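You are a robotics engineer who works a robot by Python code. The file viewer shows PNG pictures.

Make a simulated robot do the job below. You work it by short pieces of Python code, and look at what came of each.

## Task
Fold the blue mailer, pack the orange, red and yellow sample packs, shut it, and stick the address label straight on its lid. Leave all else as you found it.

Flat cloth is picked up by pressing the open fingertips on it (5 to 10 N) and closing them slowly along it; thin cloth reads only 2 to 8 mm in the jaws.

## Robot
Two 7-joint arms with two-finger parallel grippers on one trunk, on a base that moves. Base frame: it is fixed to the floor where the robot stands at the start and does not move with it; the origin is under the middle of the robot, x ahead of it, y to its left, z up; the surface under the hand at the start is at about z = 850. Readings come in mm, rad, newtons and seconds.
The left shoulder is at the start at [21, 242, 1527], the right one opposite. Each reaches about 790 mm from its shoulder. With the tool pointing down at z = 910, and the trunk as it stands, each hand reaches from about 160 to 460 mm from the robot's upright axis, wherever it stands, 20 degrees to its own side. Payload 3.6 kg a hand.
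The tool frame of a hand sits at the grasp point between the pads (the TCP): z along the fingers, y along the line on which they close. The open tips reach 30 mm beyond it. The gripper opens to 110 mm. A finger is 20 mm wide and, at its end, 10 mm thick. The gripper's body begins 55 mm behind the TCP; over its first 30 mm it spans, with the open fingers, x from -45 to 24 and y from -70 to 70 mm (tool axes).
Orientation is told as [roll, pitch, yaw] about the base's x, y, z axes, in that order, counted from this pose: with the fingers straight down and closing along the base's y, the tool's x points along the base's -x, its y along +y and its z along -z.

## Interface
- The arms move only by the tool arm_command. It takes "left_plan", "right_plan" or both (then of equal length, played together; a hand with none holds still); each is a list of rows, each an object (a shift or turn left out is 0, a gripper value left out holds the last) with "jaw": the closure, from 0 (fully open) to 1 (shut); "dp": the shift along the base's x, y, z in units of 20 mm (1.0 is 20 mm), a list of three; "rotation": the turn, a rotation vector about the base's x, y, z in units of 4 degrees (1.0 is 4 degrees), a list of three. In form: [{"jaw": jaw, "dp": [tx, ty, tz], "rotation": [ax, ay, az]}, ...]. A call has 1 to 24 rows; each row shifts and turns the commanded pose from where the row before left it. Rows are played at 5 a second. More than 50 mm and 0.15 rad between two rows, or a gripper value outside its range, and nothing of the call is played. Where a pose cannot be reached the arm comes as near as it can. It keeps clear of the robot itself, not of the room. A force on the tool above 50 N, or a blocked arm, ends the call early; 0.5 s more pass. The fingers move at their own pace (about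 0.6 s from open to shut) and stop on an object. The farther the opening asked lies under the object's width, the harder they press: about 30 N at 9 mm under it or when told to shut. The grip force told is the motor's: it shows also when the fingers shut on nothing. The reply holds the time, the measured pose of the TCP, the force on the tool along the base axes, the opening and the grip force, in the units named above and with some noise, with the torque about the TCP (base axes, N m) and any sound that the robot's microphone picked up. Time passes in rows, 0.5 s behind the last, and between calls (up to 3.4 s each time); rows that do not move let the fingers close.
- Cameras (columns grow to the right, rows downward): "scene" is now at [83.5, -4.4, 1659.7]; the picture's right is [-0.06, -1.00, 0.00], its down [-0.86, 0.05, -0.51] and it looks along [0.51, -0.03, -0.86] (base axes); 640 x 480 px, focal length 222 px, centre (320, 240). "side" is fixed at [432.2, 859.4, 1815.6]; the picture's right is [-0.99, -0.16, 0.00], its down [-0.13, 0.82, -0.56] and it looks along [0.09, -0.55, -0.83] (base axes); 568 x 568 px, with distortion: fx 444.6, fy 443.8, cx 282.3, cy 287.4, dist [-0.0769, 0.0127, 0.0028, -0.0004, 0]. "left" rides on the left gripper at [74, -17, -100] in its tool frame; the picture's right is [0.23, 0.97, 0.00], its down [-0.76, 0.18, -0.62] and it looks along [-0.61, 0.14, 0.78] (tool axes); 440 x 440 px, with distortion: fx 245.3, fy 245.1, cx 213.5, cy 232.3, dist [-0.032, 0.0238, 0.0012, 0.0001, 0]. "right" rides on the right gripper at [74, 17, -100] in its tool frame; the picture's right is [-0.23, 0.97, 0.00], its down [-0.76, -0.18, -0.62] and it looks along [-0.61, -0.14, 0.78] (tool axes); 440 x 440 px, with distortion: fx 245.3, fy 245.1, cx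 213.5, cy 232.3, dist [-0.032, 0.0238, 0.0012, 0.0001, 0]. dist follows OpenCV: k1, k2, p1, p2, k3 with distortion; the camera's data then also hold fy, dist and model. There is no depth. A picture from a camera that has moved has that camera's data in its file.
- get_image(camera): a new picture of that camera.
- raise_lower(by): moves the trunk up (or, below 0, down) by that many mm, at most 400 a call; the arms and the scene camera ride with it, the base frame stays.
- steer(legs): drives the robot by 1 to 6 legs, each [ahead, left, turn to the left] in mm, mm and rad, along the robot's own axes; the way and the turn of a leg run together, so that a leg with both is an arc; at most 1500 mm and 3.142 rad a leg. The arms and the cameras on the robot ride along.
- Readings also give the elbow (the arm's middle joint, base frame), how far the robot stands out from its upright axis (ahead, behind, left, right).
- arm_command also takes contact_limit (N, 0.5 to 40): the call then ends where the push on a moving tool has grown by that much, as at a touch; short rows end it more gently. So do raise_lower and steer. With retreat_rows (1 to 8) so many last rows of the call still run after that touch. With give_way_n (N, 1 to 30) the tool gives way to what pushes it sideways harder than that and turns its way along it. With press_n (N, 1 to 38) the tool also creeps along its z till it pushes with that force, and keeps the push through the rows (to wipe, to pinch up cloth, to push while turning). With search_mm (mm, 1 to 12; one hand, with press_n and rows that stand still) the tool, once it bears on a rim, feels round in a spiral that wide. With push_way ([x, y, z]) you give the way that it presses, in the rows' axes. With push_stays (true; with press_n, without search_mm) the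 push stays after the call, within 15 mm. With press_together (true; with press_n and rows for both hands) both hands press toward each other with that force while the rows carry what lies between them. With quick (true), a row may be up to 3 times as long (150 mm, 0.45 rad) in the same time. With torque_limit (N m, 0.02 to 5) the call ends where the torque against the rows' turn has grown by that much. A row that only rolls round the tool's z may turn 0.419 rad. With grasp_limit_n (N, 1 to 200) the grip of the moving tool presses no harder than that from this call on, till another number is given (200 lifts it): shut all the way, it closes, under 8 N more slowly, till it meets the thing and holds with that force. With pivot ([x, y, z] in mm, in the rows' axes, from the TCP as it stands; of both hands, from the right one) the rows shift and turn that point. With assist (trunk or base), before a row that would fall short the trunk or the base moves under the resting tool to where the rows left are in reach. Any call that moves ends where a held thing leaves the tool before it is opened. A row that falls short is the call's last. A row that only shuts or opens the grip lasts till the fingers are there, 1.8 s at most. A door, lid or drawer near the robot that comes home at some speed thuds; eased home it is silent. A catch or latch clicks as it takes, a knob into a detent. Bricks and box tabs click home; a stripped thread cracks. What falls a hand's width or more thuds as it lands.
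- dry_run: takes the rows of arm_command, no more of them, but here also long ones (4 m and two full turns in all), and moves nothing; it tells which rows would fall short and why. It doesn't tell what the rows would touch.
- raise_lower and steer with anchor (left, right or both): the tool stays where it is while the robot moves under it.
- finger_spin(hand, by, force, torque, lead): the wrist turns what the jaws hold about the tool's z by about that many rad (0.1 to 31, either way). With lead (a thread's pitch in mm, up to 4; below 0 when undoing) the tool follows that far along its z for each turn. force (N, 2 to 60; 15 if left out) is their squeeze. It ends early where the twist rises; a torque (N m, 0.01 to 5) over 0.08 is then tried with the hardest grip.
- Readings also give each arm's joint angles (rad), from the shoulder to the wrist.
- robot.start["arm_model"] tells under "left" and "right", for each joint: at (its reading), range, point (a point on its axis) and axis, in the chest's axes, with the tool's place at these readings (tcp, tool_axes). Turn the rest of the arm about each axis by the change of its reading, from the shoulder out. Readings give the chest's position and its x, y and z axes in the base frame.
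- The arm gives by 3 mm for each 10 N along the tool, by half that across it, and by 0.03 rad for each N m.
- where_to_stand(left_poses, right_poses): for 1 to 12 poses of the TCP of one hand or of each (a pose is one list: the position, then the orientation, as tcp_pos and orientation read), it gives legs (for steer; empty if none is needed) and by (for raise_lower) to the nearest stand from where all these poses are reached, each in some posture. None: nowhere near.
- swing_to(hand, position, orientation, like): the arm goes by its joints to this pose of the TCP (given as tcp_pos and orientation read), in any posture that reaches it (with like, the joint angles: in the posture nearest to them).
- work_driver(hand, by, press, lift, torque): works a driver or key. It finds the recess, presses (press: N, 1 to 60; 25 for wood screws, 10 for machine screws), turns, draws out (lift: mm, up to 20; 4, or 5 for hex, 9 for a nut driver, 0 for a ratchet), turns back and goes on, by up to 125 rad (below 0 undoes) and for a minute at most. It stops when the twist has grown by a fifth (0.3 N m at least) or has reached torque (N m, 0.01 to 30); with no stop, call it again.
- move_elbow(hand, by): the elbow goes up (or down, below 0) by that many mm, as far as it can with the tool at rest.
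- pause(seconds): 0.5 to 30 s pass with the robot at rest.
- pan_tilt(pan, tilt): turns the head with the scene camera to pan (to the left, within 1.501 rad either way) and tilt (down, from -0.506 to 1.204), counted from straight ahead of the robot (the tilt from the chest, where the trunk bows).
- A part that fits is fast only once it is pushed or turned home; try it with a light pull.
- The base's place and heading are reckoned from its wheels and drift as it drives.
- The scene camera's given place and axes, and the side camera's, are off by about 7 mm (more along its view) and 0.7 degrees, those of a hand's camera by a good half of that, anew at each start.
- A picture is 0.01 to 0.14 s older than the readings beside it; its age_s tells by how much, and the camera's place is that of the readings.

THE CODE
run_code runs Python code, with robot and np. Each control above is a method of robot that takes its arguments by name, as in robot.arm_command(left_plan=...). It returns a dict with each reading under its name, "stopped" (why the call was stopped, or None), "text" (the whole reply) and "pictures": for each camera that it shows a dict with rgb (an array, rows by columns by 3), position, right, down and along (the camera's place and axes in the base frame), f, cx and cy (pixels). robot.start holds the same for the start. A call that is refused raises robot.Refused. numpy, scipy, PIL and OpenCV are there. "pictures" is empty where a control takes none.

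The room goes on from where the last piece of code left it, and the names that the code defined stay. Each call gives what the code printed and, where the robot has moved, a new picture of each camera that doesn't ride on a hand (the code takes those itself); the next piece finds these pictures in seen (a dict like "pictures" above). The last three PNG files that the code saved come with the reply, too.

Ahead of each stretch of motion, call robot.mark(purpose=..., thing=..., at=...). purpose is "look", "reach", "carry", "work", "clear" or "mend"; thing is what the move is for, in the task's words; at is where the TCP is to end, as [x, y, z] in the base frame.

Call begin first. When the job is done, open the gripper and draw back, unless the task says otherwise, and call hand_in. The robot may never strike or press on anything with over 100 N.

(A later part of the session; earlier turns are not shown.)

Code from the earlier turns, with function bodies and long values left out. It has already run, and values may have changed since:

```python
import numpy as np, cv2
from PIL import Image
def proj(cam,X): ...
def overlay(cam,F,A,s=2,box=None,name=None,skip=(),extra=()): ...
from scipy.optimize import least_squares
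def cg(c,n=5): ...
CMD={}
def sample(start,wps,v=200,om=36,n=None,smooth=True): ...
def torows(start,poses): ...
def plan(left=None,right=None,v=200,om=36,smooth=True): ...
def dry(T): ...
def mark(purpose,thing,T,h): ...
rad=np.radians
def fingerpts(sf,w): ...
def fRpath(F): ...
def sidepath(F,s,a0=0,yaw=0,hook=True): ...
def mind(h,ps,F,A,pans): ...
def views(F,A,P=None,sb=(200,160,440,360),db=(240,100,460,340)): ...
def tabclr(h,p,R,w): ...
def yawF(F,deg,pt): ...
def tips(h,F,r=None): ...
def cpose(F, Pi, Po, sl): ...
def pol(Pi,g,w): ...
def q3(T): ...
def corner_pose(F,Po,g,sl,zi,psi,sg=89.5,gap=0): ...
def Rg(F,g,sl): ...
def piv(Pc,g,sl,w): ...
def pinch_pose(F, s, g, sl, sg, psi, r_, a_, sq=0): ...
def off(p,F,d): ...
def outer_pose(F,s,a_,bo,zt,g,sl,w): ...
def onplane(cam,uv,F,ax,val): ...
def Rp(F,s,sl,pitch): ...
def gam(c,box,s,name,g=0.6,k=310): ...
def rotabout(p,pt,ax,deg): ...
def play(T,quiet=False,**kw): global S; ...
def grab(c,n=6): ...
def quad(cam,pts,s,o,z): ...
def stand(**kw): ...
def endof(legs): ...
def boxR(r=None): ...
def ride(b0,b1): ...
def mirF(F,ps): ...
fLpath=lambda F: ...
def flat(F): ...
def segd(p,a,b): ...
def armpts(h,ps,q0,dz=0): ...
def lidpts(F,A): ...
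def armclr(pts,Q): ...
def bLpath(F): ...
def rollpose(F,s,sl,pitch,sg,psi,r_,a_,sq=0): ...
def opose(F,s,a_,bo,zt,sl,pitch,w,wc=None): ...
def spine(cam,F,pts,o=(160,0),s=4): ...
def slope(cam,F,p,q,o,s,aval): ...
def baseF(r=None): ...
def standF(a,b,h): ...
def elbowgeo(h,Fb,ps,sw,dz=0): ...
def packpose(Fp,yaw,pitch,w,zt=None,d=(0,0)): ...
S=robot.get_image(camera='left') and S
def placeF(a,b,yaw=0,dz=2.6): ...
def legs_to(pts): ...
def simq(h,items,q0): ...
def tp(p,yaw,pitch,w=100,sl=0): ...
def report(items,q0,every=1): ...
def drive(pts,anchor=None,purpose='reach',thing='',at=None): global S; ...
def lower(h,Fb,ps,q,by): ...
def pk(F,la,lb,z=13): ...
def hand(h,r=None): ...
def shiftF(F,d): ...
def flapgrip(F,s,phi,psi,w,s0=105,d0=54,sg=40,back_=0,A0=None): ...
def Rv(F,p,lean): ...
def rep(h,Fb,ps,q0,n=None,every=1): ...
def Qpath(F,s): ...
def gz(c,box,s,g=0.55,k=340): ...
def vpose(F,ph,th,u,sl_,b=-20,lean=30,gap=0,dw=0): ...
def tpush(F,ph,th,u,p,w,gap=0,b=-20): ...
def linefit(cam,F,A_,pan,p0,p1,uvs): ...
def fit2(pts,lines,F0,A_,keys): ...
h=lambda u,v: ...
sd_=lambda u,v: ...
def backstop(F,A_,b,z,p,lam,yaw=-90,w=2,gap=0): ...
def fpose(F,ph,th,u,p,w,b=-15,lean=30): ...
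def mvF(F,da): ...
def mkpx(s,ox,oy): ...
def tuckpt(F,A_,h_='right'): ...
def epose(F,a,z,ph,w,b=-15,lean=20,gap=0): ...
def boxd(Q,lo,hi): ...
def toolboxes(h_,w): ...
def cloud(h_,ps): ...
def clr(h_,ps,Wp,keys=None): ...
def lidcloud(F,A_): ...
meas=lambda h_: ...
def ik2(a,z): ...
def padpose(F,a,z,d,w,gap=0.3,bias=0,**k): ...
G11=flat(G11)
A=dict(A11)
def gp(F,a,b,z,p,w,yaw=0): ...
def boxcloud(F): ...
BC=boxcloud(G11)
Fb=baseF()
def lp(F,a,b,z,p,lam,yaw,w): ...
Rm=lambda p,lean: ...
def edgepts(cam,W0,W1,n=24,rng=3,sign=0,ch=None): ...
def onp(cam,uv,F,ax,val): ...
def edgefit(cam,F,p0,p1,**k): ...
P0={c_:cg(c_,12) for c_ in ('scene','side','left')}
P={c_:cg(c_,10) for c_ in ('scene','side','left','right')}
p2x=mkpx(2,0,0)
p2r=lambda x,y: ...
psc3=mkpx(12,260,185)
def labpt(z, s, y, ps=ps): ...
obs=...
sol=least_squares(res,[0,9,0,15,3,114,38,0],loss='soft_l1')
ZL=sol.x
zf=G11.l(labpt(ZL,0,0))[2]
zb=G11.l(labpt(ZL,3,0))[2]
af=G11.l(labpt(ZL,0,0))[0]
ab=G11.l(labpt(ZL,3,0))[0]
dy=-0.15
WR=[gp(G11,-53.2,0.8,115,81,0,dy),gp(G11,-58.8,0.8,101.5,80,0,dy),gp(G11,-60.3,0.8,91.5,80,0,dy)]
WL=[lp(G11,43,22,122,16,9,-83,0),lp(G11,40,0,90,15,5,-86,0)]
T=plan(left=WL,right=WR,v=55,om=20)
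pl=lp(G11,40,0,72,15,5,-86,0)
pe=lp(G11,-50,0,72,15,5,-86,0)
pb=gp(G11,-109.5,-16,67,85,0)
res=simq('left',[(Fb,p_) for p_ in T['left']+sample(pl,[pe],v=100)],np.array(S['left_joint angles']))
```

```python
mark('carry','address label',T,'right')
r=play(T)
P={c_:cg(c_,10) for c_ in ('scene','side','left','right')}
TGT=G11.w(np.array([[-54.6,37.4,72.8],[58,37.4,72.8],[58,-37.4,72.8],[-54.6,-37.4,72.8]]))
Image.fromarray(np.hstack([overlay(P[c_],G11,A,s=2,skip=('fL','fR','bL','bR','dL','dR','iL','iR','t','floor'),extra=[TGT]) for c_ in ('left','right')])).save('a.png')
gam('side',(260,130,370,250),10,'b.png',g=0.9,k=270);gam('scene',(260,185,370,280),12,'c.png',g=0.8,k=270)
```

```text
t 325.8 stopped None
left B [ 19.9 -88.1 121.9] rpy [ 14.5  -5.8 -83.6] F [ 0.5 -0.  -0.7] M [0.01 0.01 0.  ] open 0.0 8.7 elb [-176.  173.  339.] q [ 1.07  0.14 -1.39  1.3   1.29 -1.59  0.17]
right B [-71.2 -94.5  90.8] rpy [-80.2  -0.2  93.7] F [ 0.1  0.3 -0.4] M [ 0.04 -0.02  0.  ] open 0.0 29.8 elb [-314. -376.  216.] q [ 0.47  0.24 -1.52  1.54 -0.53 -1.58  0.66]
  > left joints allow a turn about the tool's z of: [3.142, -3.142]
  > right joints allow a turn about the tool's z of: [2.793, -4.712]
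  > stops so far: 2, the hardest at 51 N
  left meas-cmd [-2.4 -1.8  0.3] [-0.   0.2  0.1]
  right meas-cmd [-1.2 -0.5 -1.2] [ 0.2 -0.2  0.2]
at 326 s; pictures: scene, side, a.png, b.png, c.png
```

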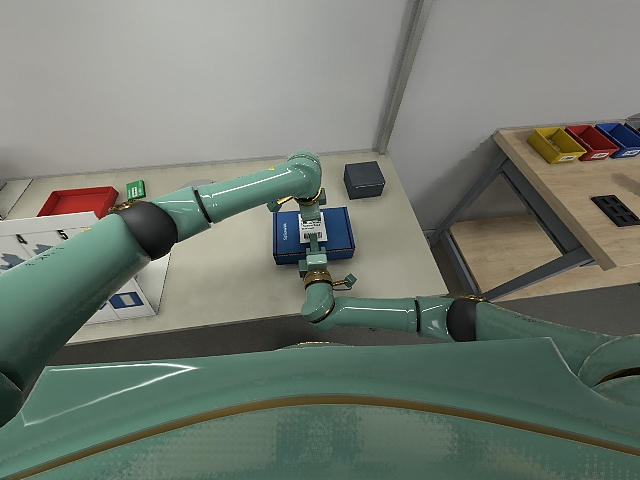

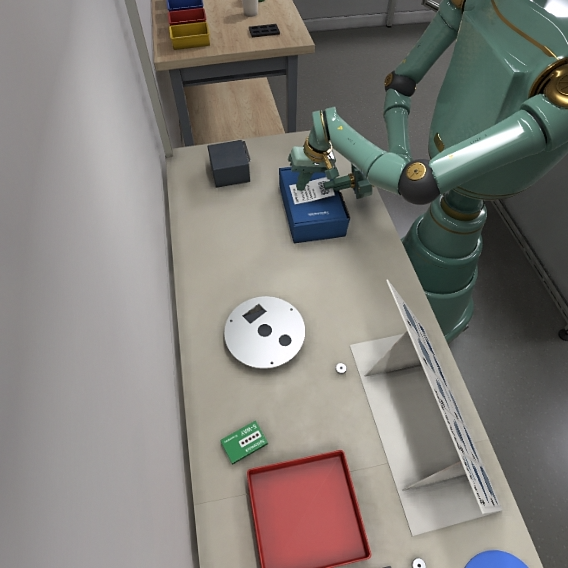

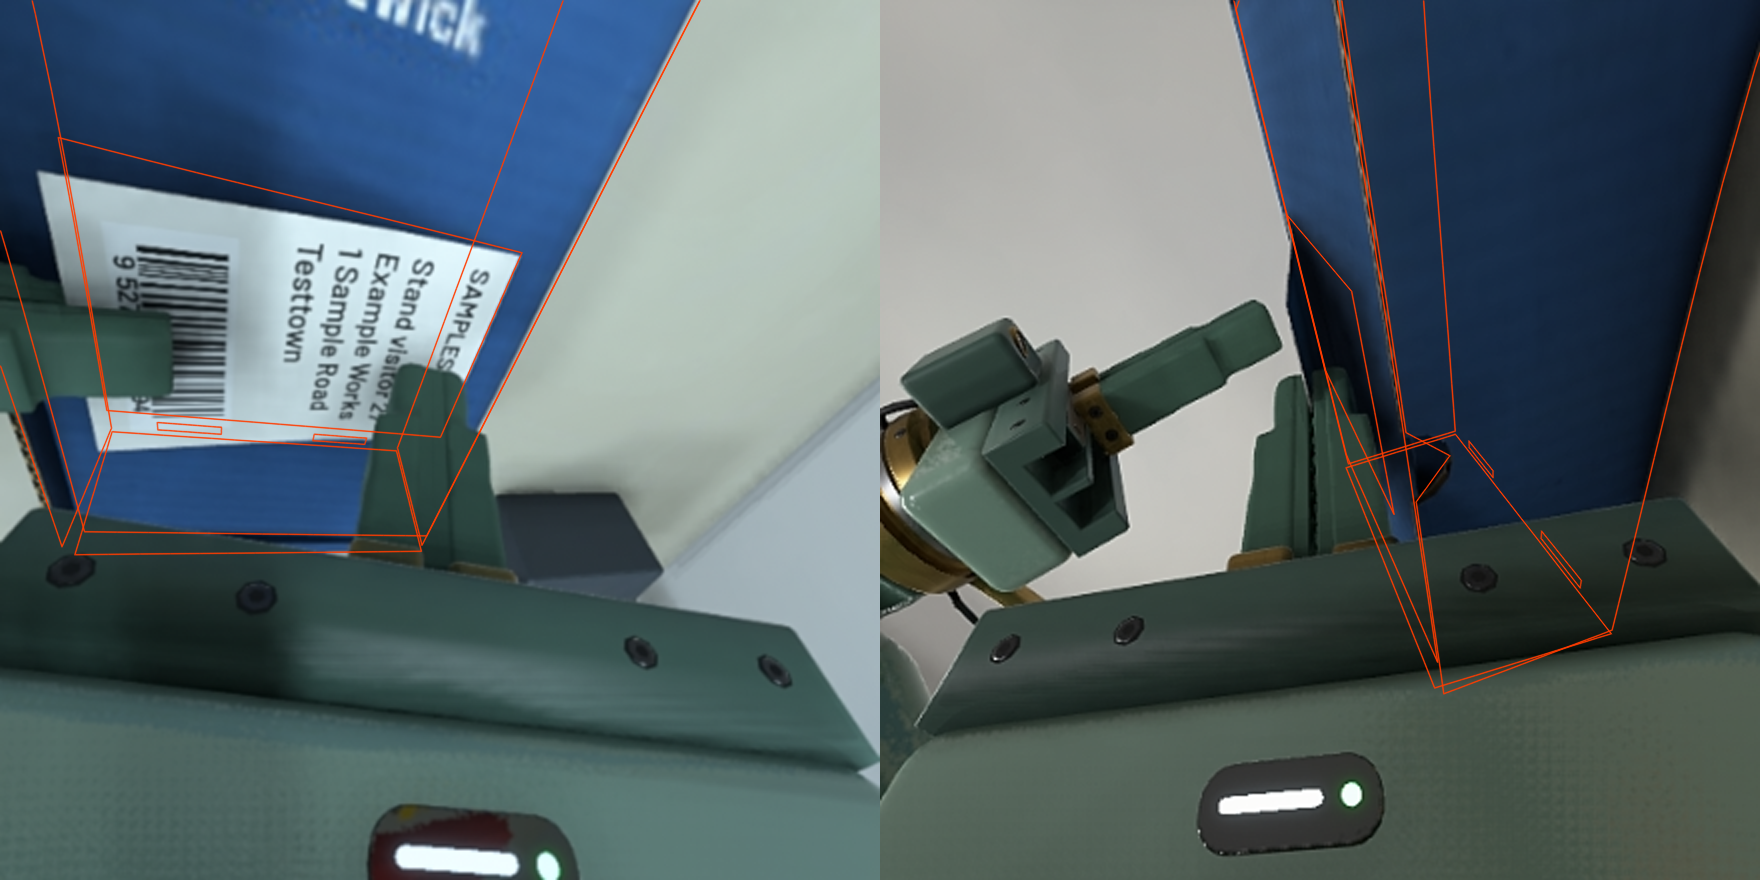

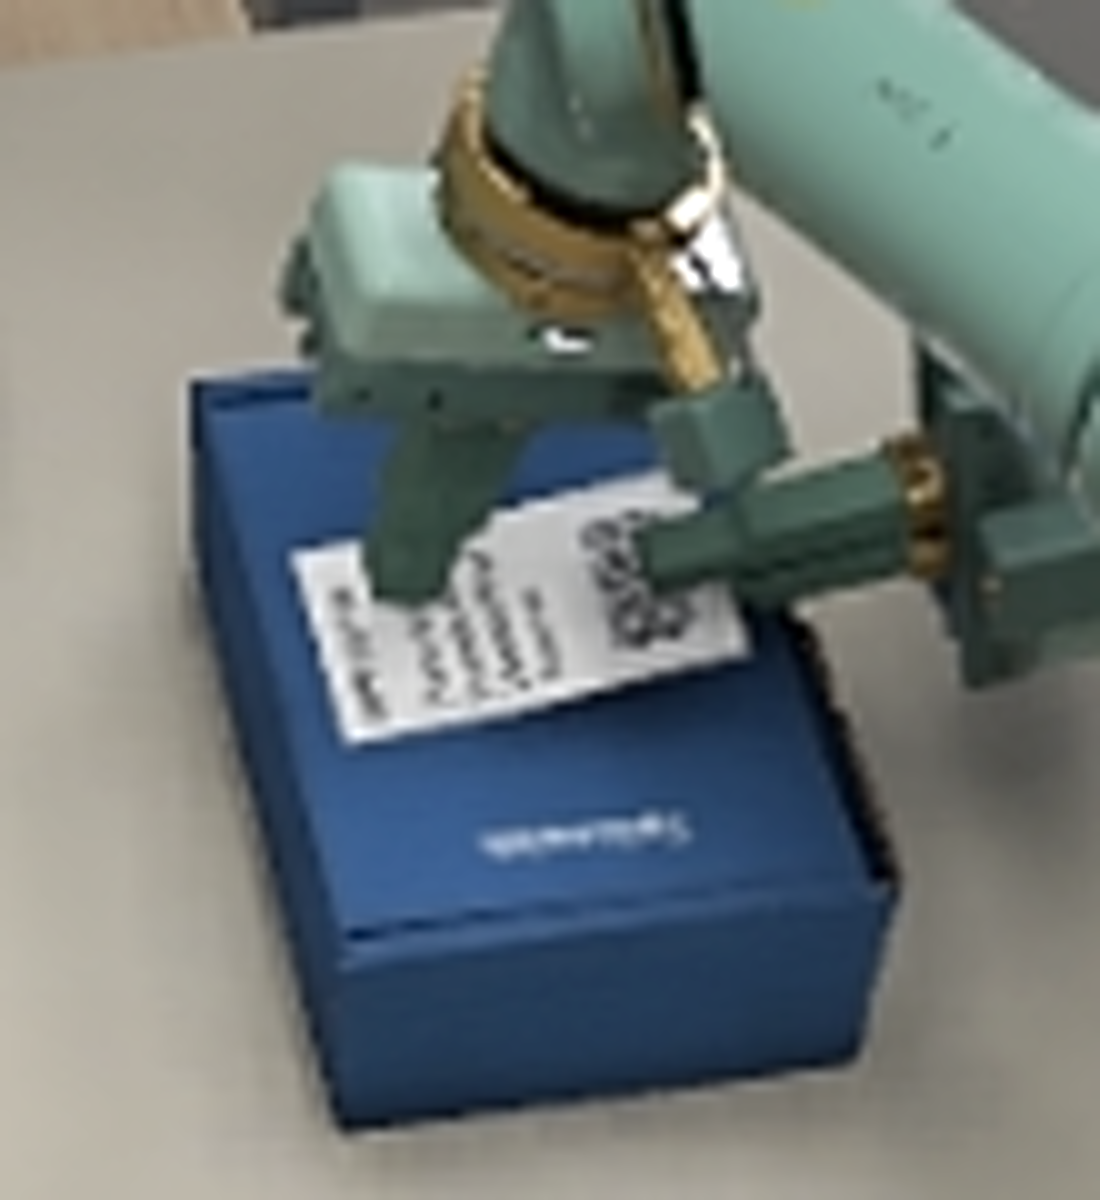

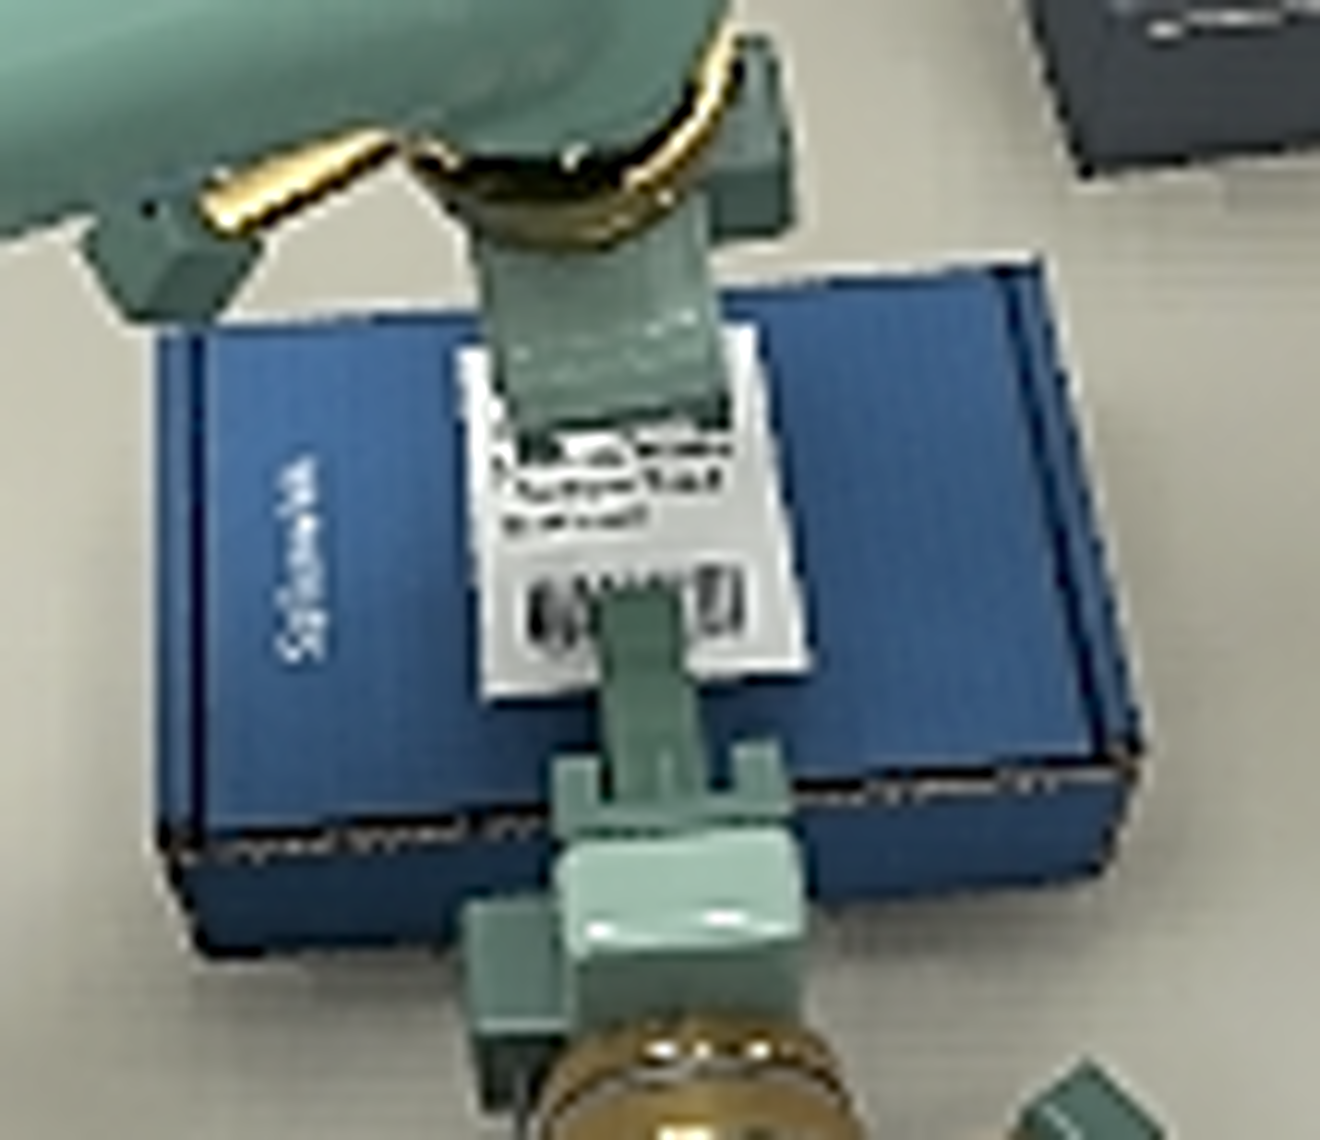

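```python
pl0=lp(G11,49,1.5,78,15,4,-87,0);pl=lp(G11,50,1.5,65.5,15,4,-87,0)
T=plan(left=[pl0,pl],v=22,om=20)
if dry(T):
    mark('work','address label',T,'left')
    r=play(T,contact_limit=9)
    P={c_:cg(c_,10) for c_ in ('scene','side','left','right')}
    def lowpt(h_,F):
        ps=meas(h_);Q=F.l(np.vstack([fingerpts(1,ps[2]),fingerpts(-1,ps[2])])@ps[1].T+ps[0]);return np.round(Q[np.argmin(Q[:,2])],1)
    print(lowpt('left',G11))
    Image.fromarray(np.hstack([overlay(P[c_],G11,A,s=2,skip=('fL','fR','bL','bR','dL','dR','iL','iR','t','floor'),extra=[TGT]) for c_ in ('left','right')])).save('a.png')
    gam('right',(130,60,330,260),6,'b.png')
```

```text
8 rows: every row is in reach
  !! stopped in row 8 (left hand): the force on the tool changed by as much as was asked; the commanded pose now lies on the row's line, as far along as the tool got
t 328.0 stopped stopped in row 8 (left hand): the force on the tool changed by as much as was asked; the commanded pose now lies on the row's line, as far along as the tool got
left B [ 30.5 -84.4 105.6] rpy [ 14.8  -4.8 -84.3] F [0.3 0.2 1.8] M [ 0.04  0.02 -0.02] open 0.0 8.7 elb [-181.  160.  332.] q [ 1.05  0.11 -1.4   1.2   1.25 -1.53  0.09]
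right B [-71.  -94.5  90.6] rpy [-80.1  -0.   93.4] F [ 0.2 -0.3  0.7] M [-0.08 -0.01 -0.01] open 0.0 30.4 elb [-314. -376.  216.] q [ 0.47  0.24 -1.52  1.54 -0.53 -1.58  0.66]
  > left joints allow a turn about the tool's z of: [3.142, -3.316]
  > stops so far: 2, the hardest at 51 N
  > stopped in row 8 (left hand): the force on the tool changed by as much as was asked; the commanded pose now lies on the row's line, as far along as the tool got
  left meas-cmd [0. 0. 0.] [0. 0. 0.]
[43.1 11.5 74.1]
at 328 s; pictures: scene, side, a.png, b.png
```

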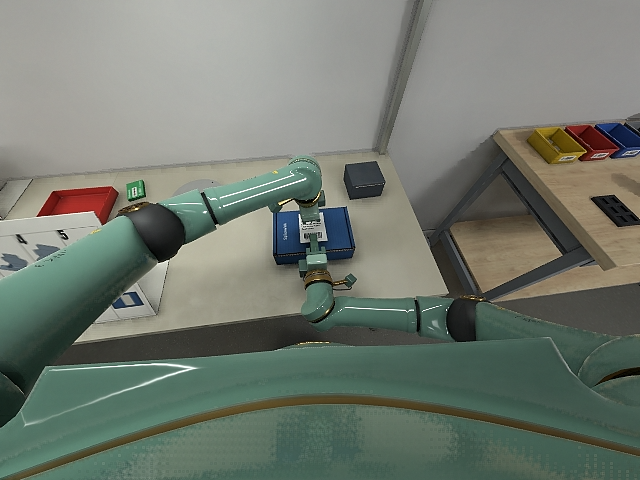

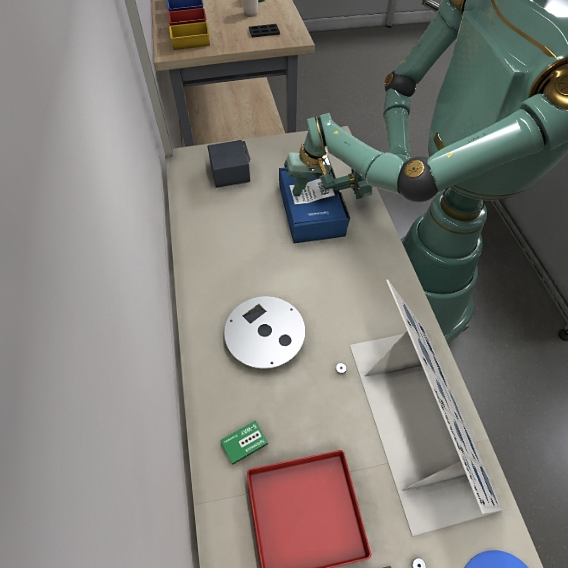

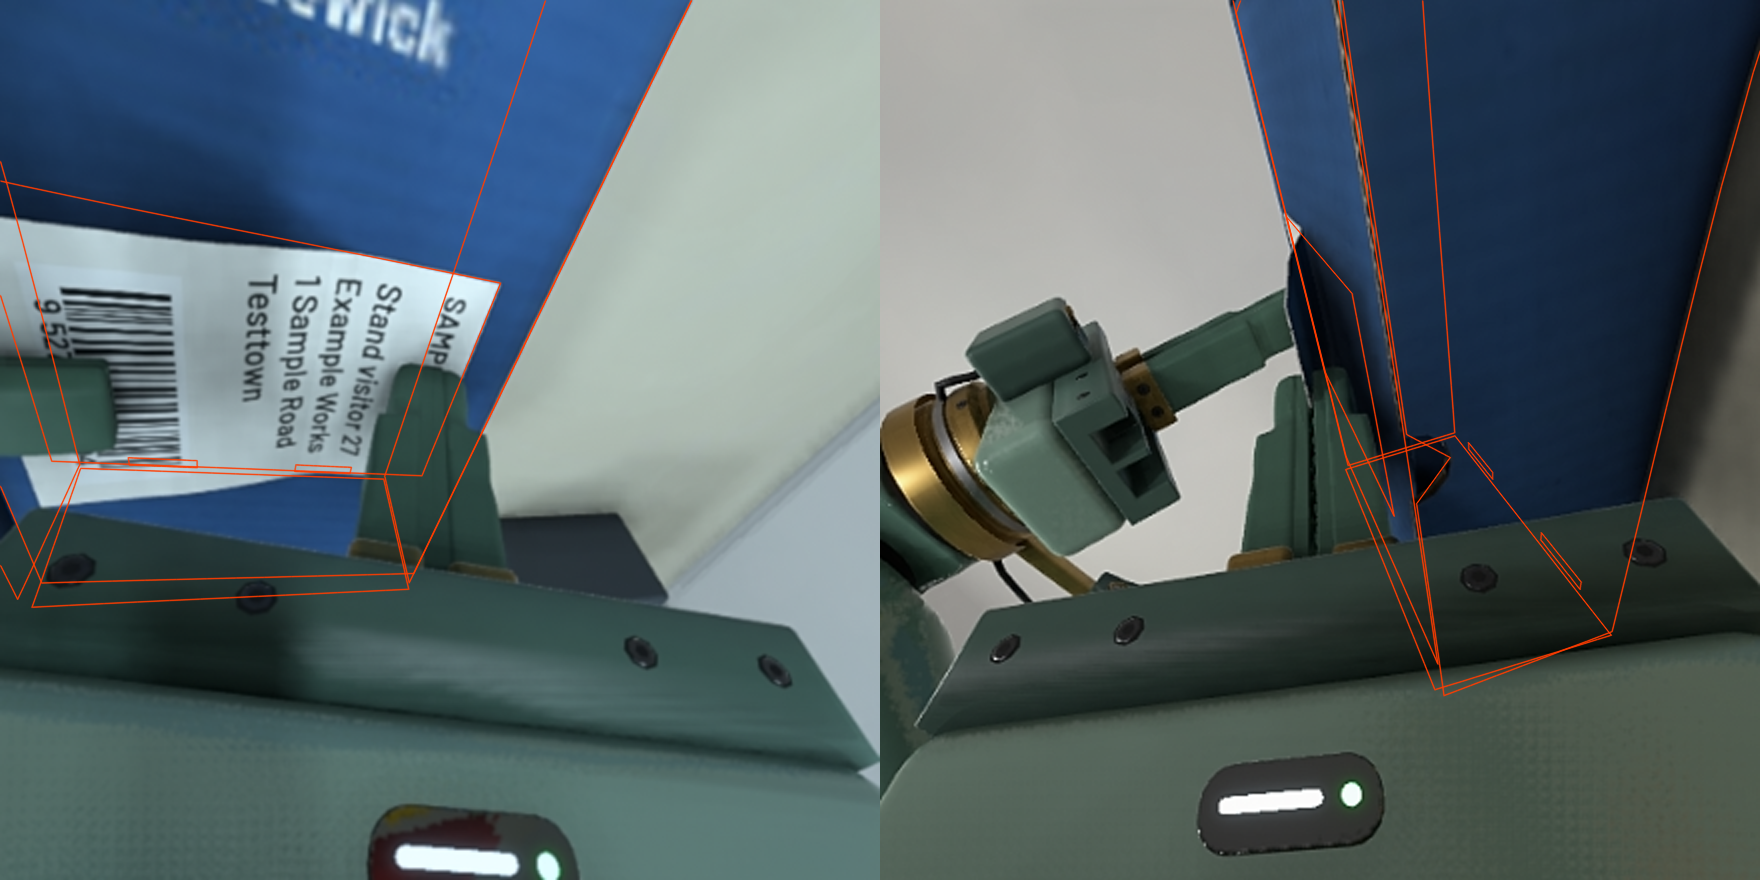

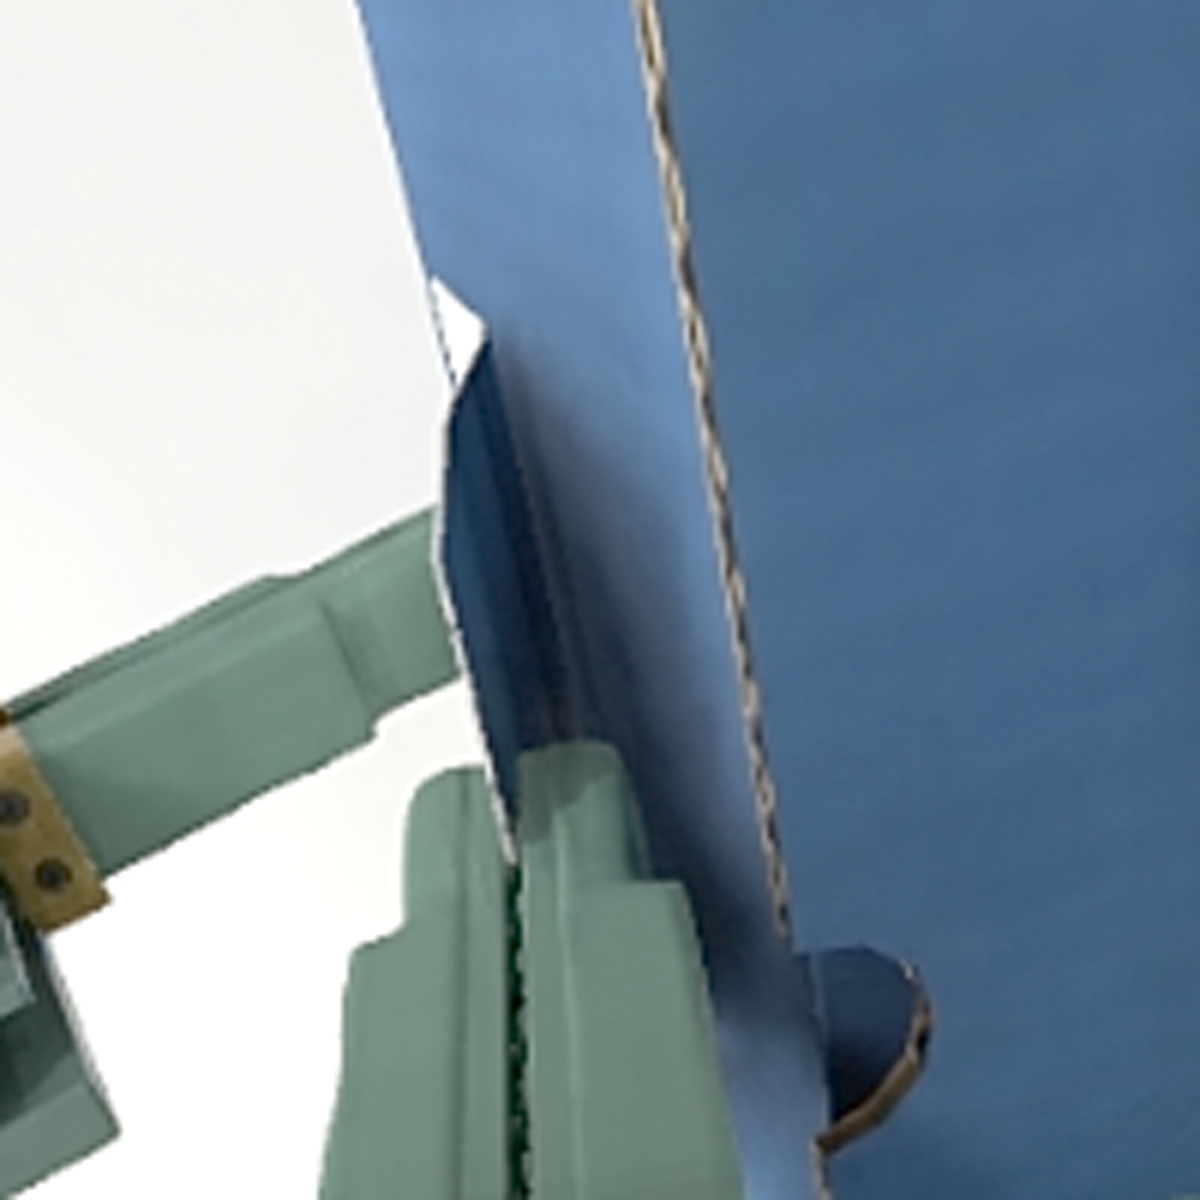

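```python
cl=CMD['left'];cr_=CMD['right'];hold=off(cl,G11,[0,0,-3.5])
R_=cr_[1];rows=[(G11.w([-60.3,0.8,94]),R_,0),(G11.w([-60.3,0.8,96.5]),R_,9)]
rows+=sample(rows[-1],[gp(G11,-85,0,96.5,81,9,dy),gp(G11,-116,-6,93,83,9,dy)],v=70)
T={'left':[hold]*len(rows),'right':rows}
for ps in rows: print(np.round(G11.l(ps[0]),1),min(clr('right',ps,BC).items(),key=lambda x:x[1]))
if dry(T):
    mark('clear','address label',T,'right')
    r=play(T)
    P={c_:cg(c_,10) for c_ in ('scene','side','left','right')}
    print(lowpt('left',G11))
    Image.fromarray(np.hstack([overlay(P[c_],G11,A,s=2,skip=('fL','fR','bL','bR','dL','dR','iL','iR','t','floor'),extra=[TGT]) for c_ in ('left','right')])).save('a.png')
    gam('right',(130,60,330,260),6,'b.png')
```

```text
[-60.3   0.8  94. ] ('f+', 5.0)
[-60.3   0.8  96.5] ('f+', 2.9)
[-66.    0.9  96.5] ('f+', 3.0)
[-77.3   0.6  96.5] ('f+', 3.3)
[-88.5  -0.4  96.4] ('t+', 4.4)
[-99.5  -2.1  95.6] ('t+', 3.8)
[-110.5   -4.5   93.9] ('t+', 4.3)
[-116.   -6.   93.] ('t+', 9.1)
8 rows: every row is in reach
t 330.2 stopped None
left B [ 30.2 -84.8 103.4] rpy [ 14.9  -4.8 -84.3] F [1.1 0.7 8.2] M [ 0.06  0.   -0.03] open 0.0 8.7 elb [-180.  159.  332.] q [ 1.05  0.11 -1.4   1.19  1.25 -1.53  0.09]
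right B [-127.  -104.7   93.7] rpy [-83.2  -0.1  93.7] F [ 0.4 -0.1  0.6] M [-0.   -0.01  0.02] open 7.9 0.0 elb [-349. -392.  205.] q [ 0.35  0.29 -1.54  1.63 -0.65 -1.68  0.7 ]
  > left joints allow a turn about the tool's z of: [3.142, -3.316]
  > right joints allow a turn about the tool's z of: [2.618, -4.887]
  > stops so far: 2, the hardest at 51 N
  left meas-cmd [-0.3 -0.3  1.3] [ 0.  -0.1  0. ]
  right meas-cmd [-1.9 -0.4  0.2] [ 0.1 -0.2  0.2]
[42.9 11.2 71.9]
at 330 s; pictures: scene, side, a.png, b.png
```

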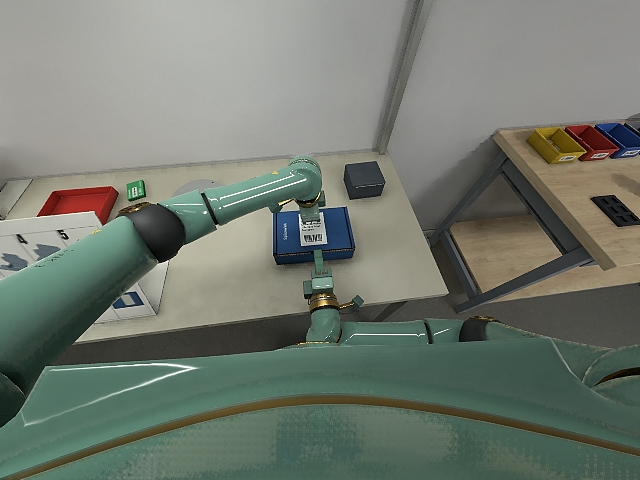

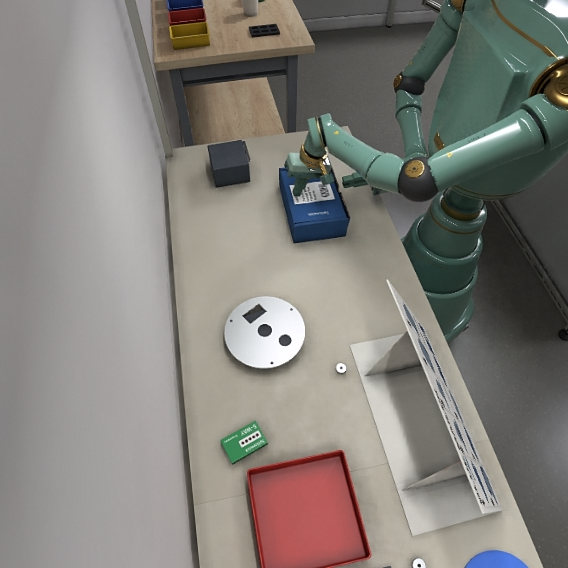

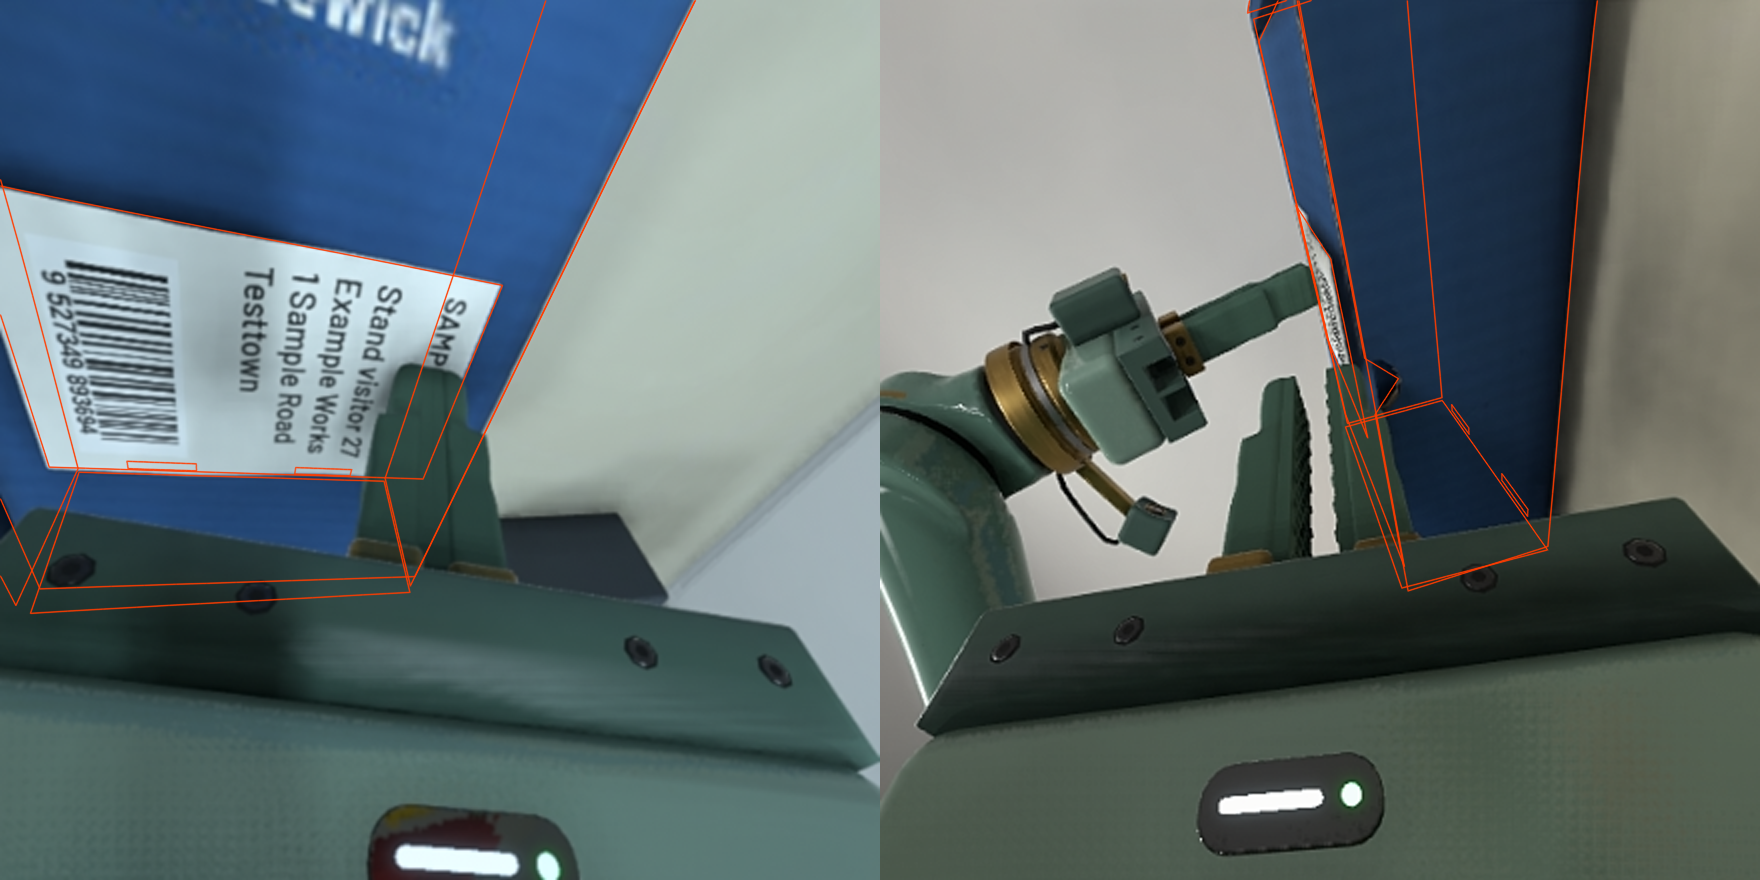

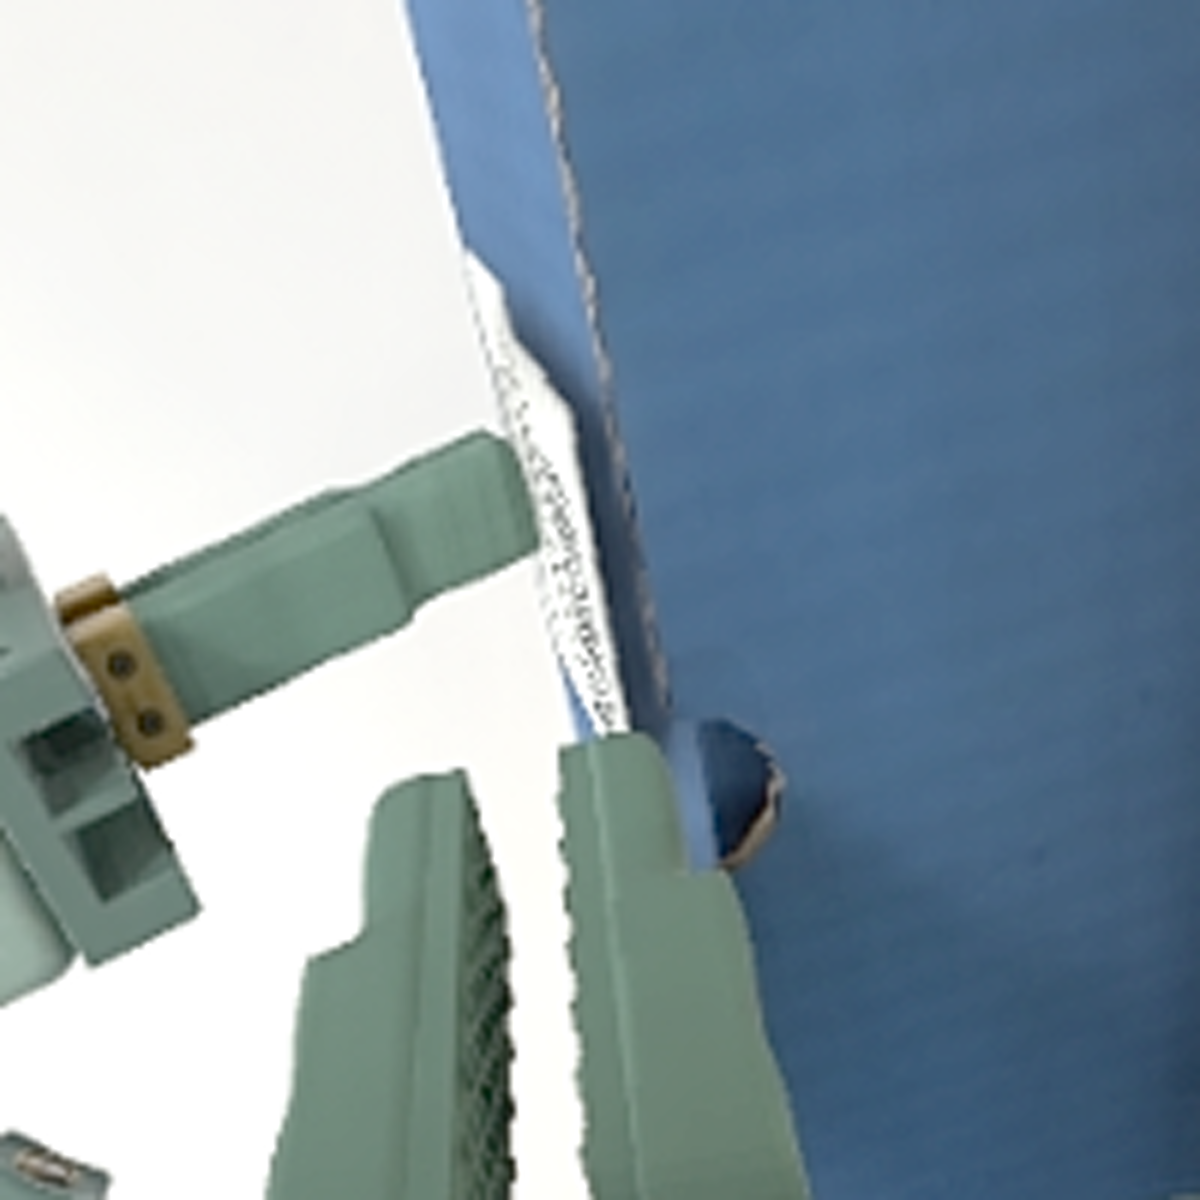

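```python
T=plan(right=[gp(G11,-115,-14,73,85,9,dy),gp(G11,-109.6,-16,67,85,9,dy)],v=60,om=20)
print('table clearance',[round(cloud('right',ps)[:,2].min()-850.5) for ps in T['right']])
if dry(T):
    mark('reach','blue mailer',T,'right')
    r=play(T)
    c0=CMD['left'];end=off(c0,G11,[-90,-3,-2.5])
    T=plan(left=[end],v=45)
    print(min(clr('right',meas('right'),cloud('left',end)).items(),key=lambda x:x[1]))
    if dry(T):
        mark('work','address label',T,'left')
        r=play(T,press_n=6)
        P={c_:cg(c_,10) for c_ in ('scene','side','left','right')}
        print(lowpt('left',G11))
        Image.fromarray(np.hstack([overlay(P[c_],G11,A,s=2,skip=('fL','fR','bL','bR','dL','dR','iL','iR','t','floor'),extra=[TGT]) for c_ in ('left','right')])).save('a.png')
        gam('side',(260,130,370,250),10,'b.png',g=0.9,k=270);gam('scene',(260,185,370,280),12,'c.png',g=0.8,k=270)
```

```text
table clearance [25, 14, 6, 2]
4 rows: every row is in reach
t 331.3 stopped None
left B [ 30.2 -84.8 103.4] rpy [ 14.9  -4.8 -84.3] F [1.3 0.6 8.4] M [ 0.08 -0.02 -0.04] open 0.0 8.6 elb [-178.  159.  334.] q [ 1.05  0.11 -1.4   1.19  1.25 -1.53  0.09]
right B [-119.6 -114.7   66.3] rpy [-85.    0.   93.6] F [-0.3  0.5 -0.3] M [0.   0.01 0.03] open 7.9 0.1 elb [-347. -386.  200.] q [ 0.36  0.28 -1.57  1.49 -0.7  -1.66  0.83]
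  > right joints allow a turn about the tool's z of: [2.443, -4.887]
  > stops so far: 2, the hardest at 51 N
  right meas-cmd [-1.5 -0.8 -1.2] [-0.   0.   0.1]
('t-', 22.5)
12 rows: every row is in reach
t 334.2 stopped None
left B [-53.2 -93.  102.1] rpy [ 16.2  -4.6 -84.3] F [11.8  1.7 11.8] M [ 0.12 -0.37 -0.07] open 0.0 8.3 elb [-199.  187.  313.] q [ 0.97  0.2  -1.47  1.56  1.19 -1.7   0.42]
right B [-122.6 -114.3   66.4] rpy [-85.1   0.   93.6] F [-8.8 -1.8  1.9] M [ 0.   -0.1  -0.03] open 8.6 0.7 elb [-350. -388.  204.] q [ 0.36  0.28 -1.58  1.5  -0.7  -1.67  0.83]
  > left joints allow a turn about the tool's z of: [3.491, -2.967]
  > stops so far: 2, the hardest at 51 N
  left meas-cmd [5.9 0.1 2.5] [ 0.3 -1.3  0.1]
[-40.2   8.3  70.7]
at 334 s; pictures: scene, side, a.png, b.png, c.png
```

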